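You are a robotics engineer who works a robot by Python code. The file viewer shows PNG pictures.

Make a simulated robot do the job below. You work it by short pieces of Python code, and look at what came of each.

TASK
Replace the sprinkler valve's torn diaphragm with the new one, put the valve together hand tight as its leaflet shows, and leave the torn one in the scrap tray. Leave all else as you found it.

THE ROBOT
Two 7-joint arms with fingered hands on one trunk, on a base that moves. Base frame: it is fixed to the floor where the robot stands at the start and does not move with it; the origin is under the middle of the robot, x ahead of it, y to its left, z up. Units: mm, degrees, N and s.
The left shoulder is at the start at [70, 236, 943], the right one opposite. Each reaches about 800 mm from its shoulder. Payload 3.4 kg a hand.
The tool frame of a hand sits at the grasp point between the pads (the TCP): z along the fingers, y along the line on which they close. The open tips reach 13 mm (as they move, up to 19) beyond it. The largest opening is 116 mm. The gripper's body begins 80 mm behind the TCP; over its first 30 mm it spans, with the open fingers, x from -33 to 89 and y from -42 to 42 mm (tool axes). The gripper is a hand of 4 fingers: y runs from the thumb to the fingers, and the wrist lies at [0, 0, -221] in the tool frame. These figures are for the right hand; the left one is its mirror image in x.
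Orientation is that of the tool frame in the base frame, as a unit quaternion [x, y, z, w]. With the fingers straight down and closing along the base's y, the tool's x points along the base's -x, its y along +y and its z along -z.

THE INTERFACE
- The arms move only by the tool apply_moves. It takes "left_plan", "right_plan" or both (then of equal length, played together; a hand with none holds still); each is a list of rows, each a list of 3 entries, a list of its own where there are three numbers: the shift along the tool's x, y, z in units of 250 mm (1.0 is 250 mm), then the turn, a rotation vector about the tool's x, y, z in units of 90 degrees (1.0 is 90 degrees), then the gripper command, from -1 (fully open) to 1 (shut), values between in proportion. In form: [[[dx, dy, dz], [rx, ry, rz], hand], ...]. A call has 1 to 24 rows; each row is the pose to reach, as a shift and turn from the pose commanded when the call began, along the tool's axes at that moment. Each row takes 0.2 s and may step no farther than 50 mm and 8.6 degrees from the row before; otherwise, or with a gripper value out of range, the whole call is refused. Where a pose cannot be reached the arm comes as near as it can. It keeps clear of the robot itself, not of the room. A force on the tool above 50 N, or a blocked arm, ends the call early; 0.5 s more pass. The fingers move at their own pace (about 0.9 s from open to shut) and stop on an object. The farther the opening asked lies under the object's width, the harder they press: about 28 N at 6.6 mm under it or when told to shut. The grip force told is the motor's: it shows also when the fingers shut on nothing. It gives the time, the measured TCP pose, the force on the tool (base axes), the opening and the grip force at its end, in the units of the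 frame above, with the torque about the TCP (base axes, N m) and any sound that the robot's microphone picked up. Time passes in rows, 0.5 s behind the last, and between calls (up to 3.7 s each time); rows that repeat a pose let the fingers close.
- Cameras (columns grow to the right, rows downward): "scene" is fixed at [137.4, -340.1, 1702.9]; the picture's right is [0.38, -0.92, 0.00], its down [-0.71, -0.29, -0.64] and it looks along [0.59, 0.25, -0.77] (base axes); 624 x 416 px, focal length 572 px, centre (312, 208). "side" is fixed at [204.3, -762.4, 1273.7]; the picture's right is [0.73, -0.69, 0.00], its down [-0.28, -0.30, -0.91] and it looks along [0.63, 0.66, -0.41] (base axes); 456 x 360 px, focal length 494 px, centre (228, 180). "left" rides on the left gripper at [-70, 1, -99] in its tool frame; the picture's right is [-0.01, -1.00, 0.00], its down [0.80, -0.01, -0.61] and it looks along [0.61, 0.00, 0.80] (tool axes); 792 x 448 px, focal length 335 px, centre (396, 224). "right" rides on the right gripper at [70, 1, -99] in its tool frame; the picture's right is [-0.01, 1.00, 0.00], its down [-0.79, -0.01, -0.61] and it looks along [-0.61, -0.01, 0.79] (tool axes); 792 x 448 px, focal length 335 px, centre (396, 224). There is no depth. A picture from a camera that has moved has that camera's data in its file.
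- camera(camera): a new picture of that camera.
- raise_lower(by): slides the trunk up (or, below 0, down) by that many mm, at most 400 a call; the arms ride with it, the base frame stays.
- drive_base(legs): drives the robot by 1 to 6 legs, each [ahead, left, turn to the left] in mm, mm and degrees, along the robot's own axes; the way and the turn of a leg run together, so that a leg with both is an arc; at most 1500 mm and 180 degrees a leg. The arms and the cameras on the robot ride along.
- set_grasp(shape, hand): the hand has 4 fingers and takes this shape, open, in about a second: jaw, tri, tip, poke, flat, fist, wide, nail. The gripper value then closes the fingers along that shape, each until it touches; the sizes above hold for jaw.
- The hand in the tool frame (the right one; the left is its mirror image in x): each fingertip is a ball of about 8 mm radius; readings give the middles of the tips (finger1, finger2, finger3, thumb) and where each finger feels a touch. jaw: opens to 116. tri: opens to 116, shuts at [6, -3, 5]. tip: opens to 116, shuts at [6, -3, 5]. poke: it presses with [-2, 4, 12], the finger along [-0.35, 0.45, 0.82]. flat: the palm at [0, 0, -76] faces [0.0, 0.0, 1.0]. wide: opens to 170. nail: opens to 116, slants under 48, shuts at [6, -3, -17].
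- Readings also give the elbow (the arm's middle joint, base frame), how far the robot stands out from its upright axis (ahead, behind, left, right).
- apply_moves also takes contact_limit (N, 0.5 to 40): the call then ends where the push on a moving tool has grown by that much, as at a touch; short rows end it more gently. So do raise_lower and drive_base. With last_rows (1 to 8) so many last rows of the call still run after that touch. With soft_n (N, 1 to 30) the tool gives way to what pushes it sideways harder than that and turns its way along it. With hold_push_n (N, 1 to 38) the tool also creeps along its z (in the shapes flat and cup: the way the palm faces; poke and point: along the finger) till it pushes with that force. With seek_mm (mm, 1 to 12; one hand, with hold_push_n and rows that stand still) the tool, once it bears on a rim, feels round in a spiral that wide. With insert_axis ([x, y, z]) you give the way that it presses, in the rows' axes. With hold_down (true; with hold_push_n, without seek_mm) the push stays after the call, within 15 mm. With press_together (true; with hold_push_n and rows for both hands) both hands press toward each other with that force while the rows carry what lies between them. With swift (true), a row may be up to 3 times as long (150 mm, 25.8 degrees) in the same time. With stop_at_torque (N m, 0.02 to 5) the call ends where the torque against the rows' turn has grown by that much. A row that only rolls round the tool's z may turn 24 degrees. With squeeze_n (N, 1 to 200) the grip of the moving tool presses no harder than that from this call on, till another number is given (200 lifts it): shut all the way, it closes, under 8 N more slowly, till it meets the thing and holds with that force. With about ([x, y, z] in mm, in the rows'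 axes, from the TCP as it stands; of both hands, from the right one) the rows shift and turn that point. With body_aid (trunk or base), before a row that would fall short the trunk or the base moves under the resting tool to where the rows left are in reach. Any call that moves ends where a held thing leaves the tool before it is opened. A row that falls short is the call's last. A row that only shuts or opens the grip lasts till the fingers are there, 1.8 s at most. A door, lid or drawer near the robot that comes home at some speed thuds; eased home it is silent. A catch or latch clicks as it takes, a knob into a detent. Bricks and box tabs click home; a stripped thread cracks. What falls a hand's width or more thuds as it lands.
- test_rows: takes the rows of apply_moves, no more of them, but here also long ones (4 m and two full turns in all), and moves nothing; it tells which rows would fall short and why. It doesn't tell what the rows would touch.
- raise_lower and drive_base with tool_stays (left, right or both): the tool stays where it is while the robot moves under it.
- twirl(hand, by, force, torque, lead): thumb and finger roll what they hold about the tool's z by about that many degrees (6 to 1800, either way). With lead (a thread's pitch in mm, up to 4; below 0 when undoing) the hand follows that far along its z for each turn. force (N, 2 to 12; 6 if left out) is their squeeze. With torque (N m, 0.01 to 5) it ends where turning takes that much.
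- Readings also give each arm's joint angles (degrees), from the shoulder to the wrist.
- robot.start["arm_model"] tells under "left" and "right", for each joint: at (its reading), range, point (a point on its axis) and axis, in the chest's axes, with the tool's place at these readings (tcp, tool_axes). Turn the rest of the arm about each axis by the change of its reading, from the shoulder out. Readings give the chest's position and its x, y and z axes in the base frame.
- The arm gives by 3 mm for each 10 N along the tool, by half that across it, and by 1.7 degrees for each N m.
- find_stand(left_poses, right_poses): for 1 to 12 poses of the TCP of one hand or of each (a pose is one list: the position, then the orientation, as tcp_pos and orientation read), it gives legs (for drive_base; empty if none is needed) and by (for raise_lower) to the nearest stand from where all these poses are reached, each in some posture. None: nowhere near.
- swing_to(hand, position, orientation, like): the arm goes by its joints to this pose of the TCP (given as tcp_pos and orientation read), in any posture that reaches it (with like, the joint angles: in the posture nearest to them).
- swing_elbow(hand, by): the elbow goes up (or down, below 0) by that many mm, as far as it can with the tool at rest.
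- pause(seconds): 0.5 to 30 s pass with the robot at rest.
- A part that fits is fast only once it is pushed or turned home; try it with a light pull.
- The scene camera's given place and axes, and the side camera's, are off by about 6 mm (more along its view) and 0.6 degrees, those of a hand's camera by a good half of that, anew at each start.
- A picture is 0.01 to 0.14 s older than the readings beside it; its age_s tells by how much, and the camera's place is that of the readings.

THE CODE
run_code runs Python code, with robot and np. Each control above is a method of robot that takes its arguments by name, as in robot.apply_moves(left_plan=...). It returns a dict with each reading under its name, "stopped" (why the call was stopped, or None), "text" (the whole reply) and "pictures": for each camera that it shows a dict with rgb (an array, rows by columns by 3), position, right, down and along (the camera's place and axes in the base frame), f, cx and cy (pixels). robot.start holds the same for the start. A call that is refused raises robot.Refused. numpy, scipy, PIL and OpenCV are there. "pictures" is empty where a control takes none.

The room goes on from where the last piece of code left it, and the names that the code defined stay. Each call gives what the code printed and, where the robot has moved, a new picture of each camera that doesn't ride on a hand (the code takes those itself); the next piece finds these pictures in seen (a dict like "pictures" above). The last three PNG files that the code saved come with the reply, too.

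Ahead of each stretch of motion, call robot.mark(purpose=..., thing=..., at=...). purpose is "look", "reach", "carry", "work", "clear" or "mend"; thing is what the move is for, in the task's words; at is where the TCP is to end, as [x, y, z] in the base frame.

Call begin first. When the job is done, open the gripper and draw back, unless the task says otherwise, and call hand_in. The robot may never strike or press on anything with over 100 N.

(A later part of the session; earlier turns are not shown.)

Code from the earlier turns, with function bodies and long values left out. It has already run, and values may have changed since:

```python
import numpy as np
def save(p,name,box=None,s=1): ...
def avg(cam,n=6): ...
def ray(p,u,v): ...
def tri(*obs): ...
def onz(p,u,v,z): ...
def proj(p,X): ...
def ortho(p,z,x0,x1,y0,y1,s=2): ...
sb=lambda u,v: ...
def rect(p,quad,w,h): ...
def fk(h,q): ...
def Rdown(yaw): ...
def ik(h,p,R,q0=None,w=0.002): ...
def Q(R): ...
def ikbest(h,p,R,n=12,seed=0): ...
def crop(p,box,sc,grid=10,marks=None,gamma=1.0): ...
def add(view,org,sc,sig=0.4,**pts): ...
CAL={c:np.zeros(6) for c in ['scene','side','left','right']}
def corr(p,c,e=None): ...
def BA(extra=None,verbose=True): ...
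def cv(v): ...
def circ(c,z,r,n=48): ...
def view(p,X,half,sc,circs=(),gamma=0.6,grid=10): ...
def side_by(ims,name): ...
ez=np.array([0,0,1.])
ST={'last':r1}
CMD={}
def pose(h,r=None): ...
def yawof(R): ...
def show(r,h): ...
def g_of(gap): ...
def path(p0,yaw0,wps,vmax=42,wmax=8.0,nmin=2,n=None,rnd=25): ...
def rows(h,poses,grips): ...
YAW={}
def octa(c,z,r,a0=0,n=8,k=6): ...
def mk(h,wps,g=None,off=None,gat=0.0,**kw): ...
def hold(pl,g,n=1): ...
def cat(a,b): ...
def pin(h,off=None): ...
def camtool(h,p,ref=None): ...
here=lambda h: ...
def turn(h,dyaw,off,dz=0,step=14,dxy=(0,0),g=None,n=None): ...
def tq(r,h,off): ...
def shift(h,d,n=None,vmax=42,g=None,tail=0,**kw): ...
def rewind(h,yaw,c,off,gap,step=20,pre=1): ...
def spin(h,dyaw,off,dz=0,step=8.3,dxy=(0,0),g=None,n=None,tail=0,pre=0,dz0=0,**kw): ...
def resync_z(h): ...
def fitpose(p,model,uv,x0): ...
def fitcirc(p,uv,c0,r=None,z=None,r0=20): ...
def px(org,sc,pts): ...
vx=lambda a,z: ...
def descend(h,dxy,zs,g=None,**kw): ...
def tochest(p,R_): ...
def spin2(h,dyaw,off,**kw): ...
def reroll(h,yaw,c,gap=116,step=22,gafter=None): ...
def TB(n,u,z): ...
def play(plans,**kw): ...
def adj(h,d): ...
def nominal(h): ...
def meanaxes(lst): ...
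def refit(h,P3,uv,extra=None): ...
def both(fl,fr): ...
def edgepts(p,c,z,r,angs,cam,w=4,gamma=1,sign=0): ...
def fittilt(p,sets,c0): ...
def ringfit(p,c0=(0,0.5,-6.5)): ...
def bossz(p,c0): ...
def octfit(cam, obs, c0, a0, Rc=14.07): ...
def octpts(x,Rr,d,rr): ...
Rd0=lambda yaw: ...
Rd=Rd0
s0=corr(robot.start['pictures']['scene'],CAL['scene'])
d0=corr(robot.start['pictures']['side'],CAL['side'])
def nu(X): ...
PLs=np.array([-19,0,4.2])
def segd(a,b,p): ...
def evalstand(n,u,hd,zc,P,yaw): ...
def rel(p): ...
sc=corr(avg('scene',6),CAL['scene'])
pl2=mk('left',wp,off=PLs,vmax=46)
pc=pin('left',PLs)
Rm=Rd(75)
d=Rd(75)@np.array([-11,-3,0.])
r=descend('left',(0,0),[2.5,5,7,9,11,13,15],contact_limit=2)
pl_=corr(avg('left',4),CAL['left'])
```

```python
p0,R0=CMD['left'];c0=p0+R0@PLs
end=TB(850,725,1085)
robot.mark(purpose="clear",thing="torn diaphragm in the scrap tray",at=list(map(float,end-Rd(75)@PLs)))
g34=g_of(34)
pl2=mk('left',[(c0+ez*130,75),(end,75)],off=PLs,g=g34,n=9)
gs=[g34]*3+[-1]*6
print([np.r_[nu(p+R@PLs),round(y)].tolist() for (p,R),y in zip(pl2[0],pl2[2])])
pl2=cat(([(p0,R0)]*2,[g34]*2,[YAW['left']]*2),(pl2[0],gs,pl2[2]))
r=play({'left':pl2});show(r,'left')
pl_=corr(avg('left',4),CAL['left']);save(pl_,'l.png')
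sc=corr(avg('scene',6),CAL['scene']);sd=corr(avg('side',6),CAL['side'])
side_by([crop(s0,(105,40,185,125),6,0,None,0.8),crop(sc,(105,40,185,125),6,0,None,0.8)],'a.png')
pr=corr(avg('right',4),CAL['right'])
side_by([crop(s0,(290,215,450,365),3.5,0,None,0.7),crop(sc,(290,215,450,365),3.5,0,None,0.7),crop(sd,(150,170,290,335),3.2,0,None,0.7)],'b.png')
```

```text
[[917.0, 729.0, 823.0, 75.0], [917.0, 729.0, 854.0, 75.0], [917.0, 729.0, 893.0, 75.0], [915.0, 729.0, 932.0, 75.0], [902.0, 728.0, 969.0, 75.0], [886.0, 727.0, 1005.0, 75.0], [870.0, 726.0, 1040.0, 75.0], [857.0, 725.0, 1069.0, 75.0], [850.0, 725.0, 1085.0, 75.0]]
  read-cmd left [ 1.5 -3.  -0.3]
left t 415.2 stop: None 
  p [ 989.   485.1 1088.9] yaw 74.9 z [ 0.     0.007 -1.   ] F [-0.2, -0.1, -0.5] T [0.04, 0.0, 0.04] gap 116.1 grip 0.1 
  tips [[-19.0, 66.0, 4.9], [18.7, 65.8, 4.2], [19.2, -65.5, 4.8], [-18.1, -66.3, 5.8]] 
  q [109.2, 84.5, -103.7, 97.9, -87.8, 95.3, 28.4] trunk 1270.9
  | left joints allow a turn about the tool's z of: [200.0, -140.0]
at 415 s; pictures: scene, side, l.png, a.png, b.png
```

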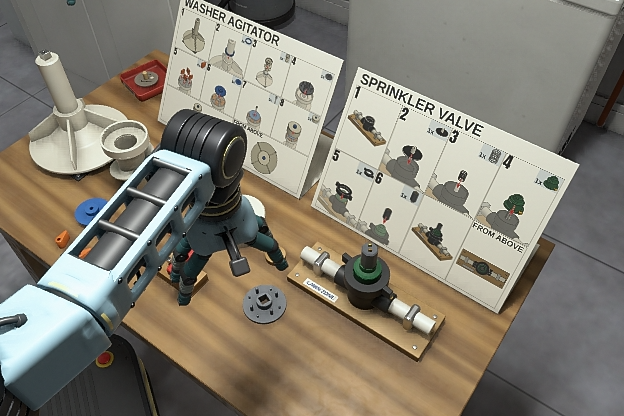

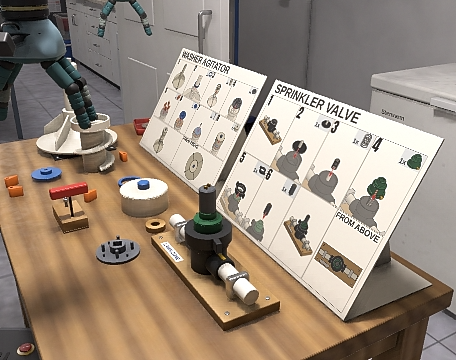

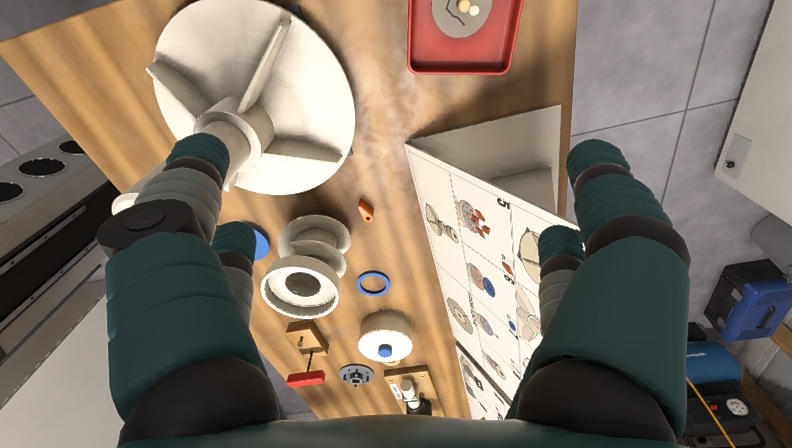

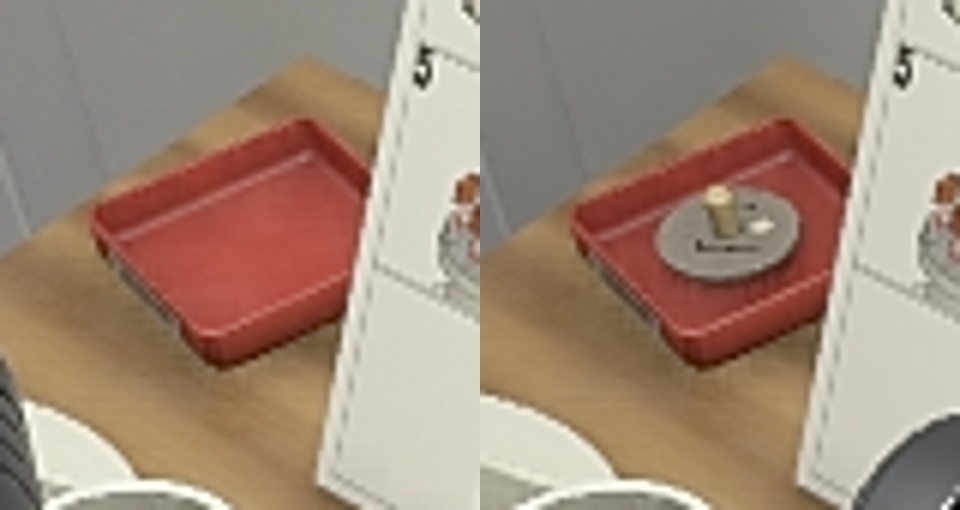

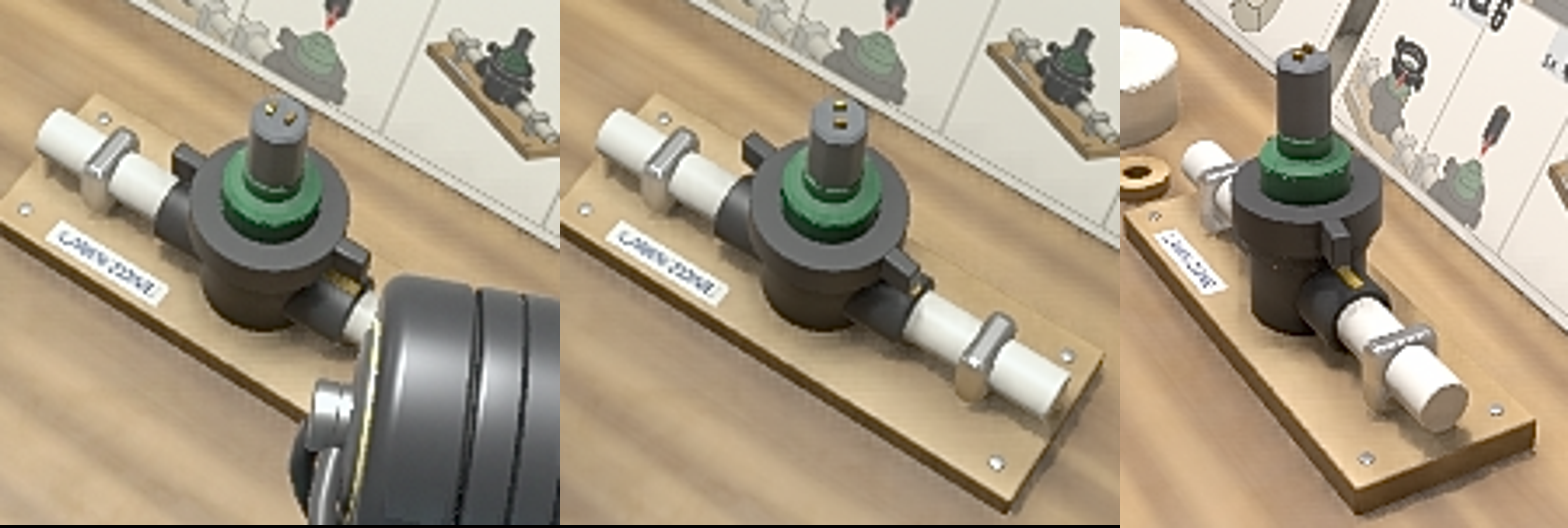

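```python
side_by([crop(s0,(20,0,400,340),2,0,None,0.9),crop(sc,(20,0,400,340),2,0,None,0.9)],'a.png')
side_by([crop(d0,(0,30,456,340),1.7,0,None,0.9),crop(sd,(0,30,456,340),1.7,0,None,0.9)],'b.png')
print('solenoid top',tri((sc,370,248.5),(sd,207.5,189)))
print(ST['last']['right_finger_gap'],ST['last']['left_finger_gap'],nu(pose('right')[0]),nu(pose('left')[0]))
```

```text
solenoid top (array([ 671.6, -220.6,  938.9]), [0.6, 0.6])
115.2 116.1 [ 486.   35. 1070.] [ 847.  704. 1089.]
at 415 s; pictures: a.png, b.png
```

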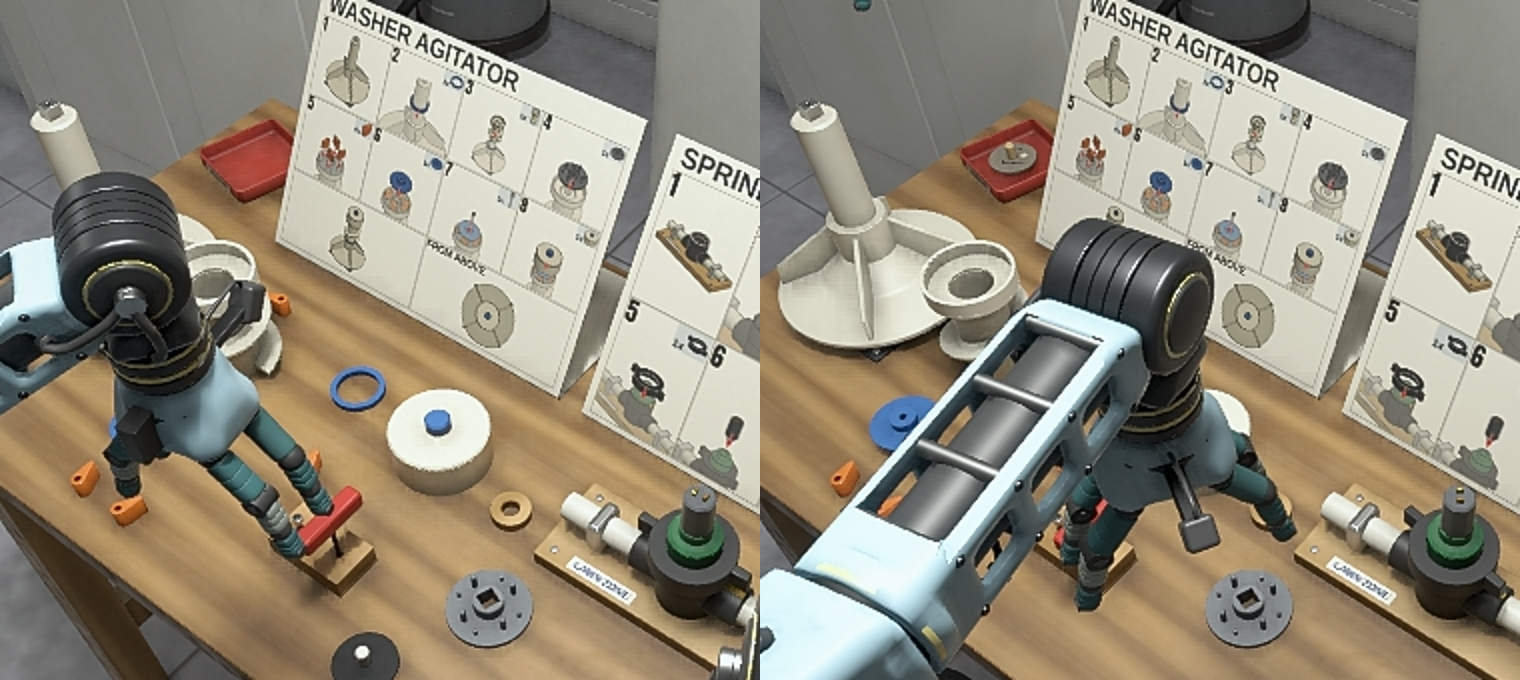

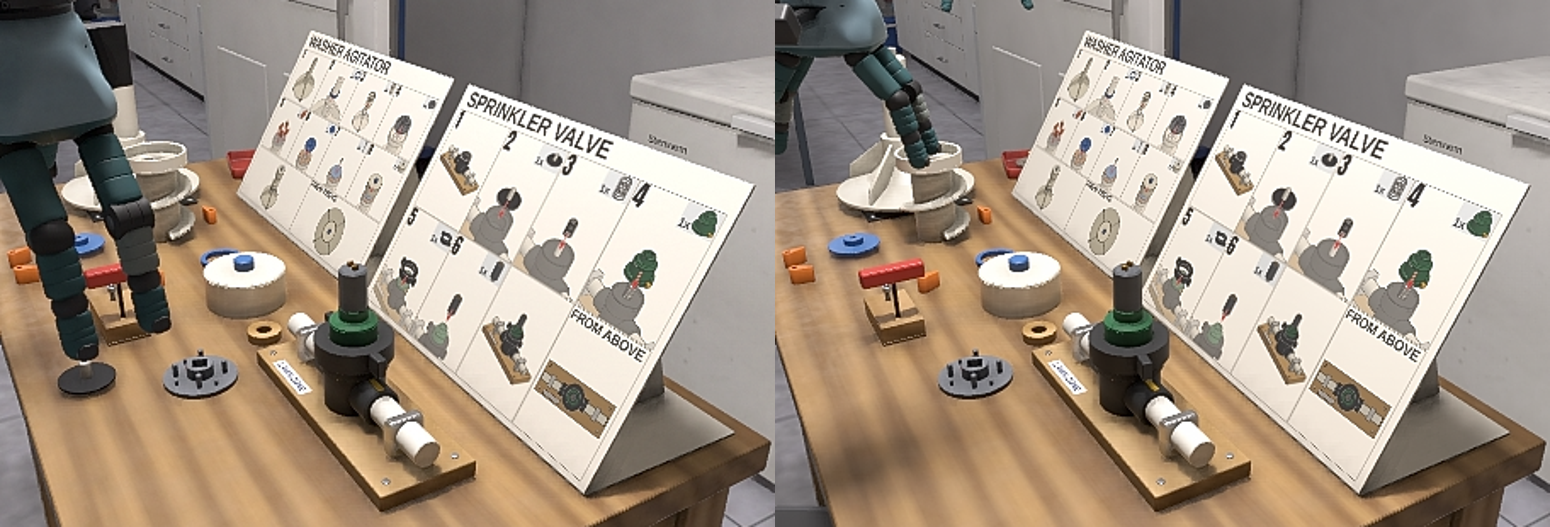

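Request:
hand_in()

```text
Handed in.
```

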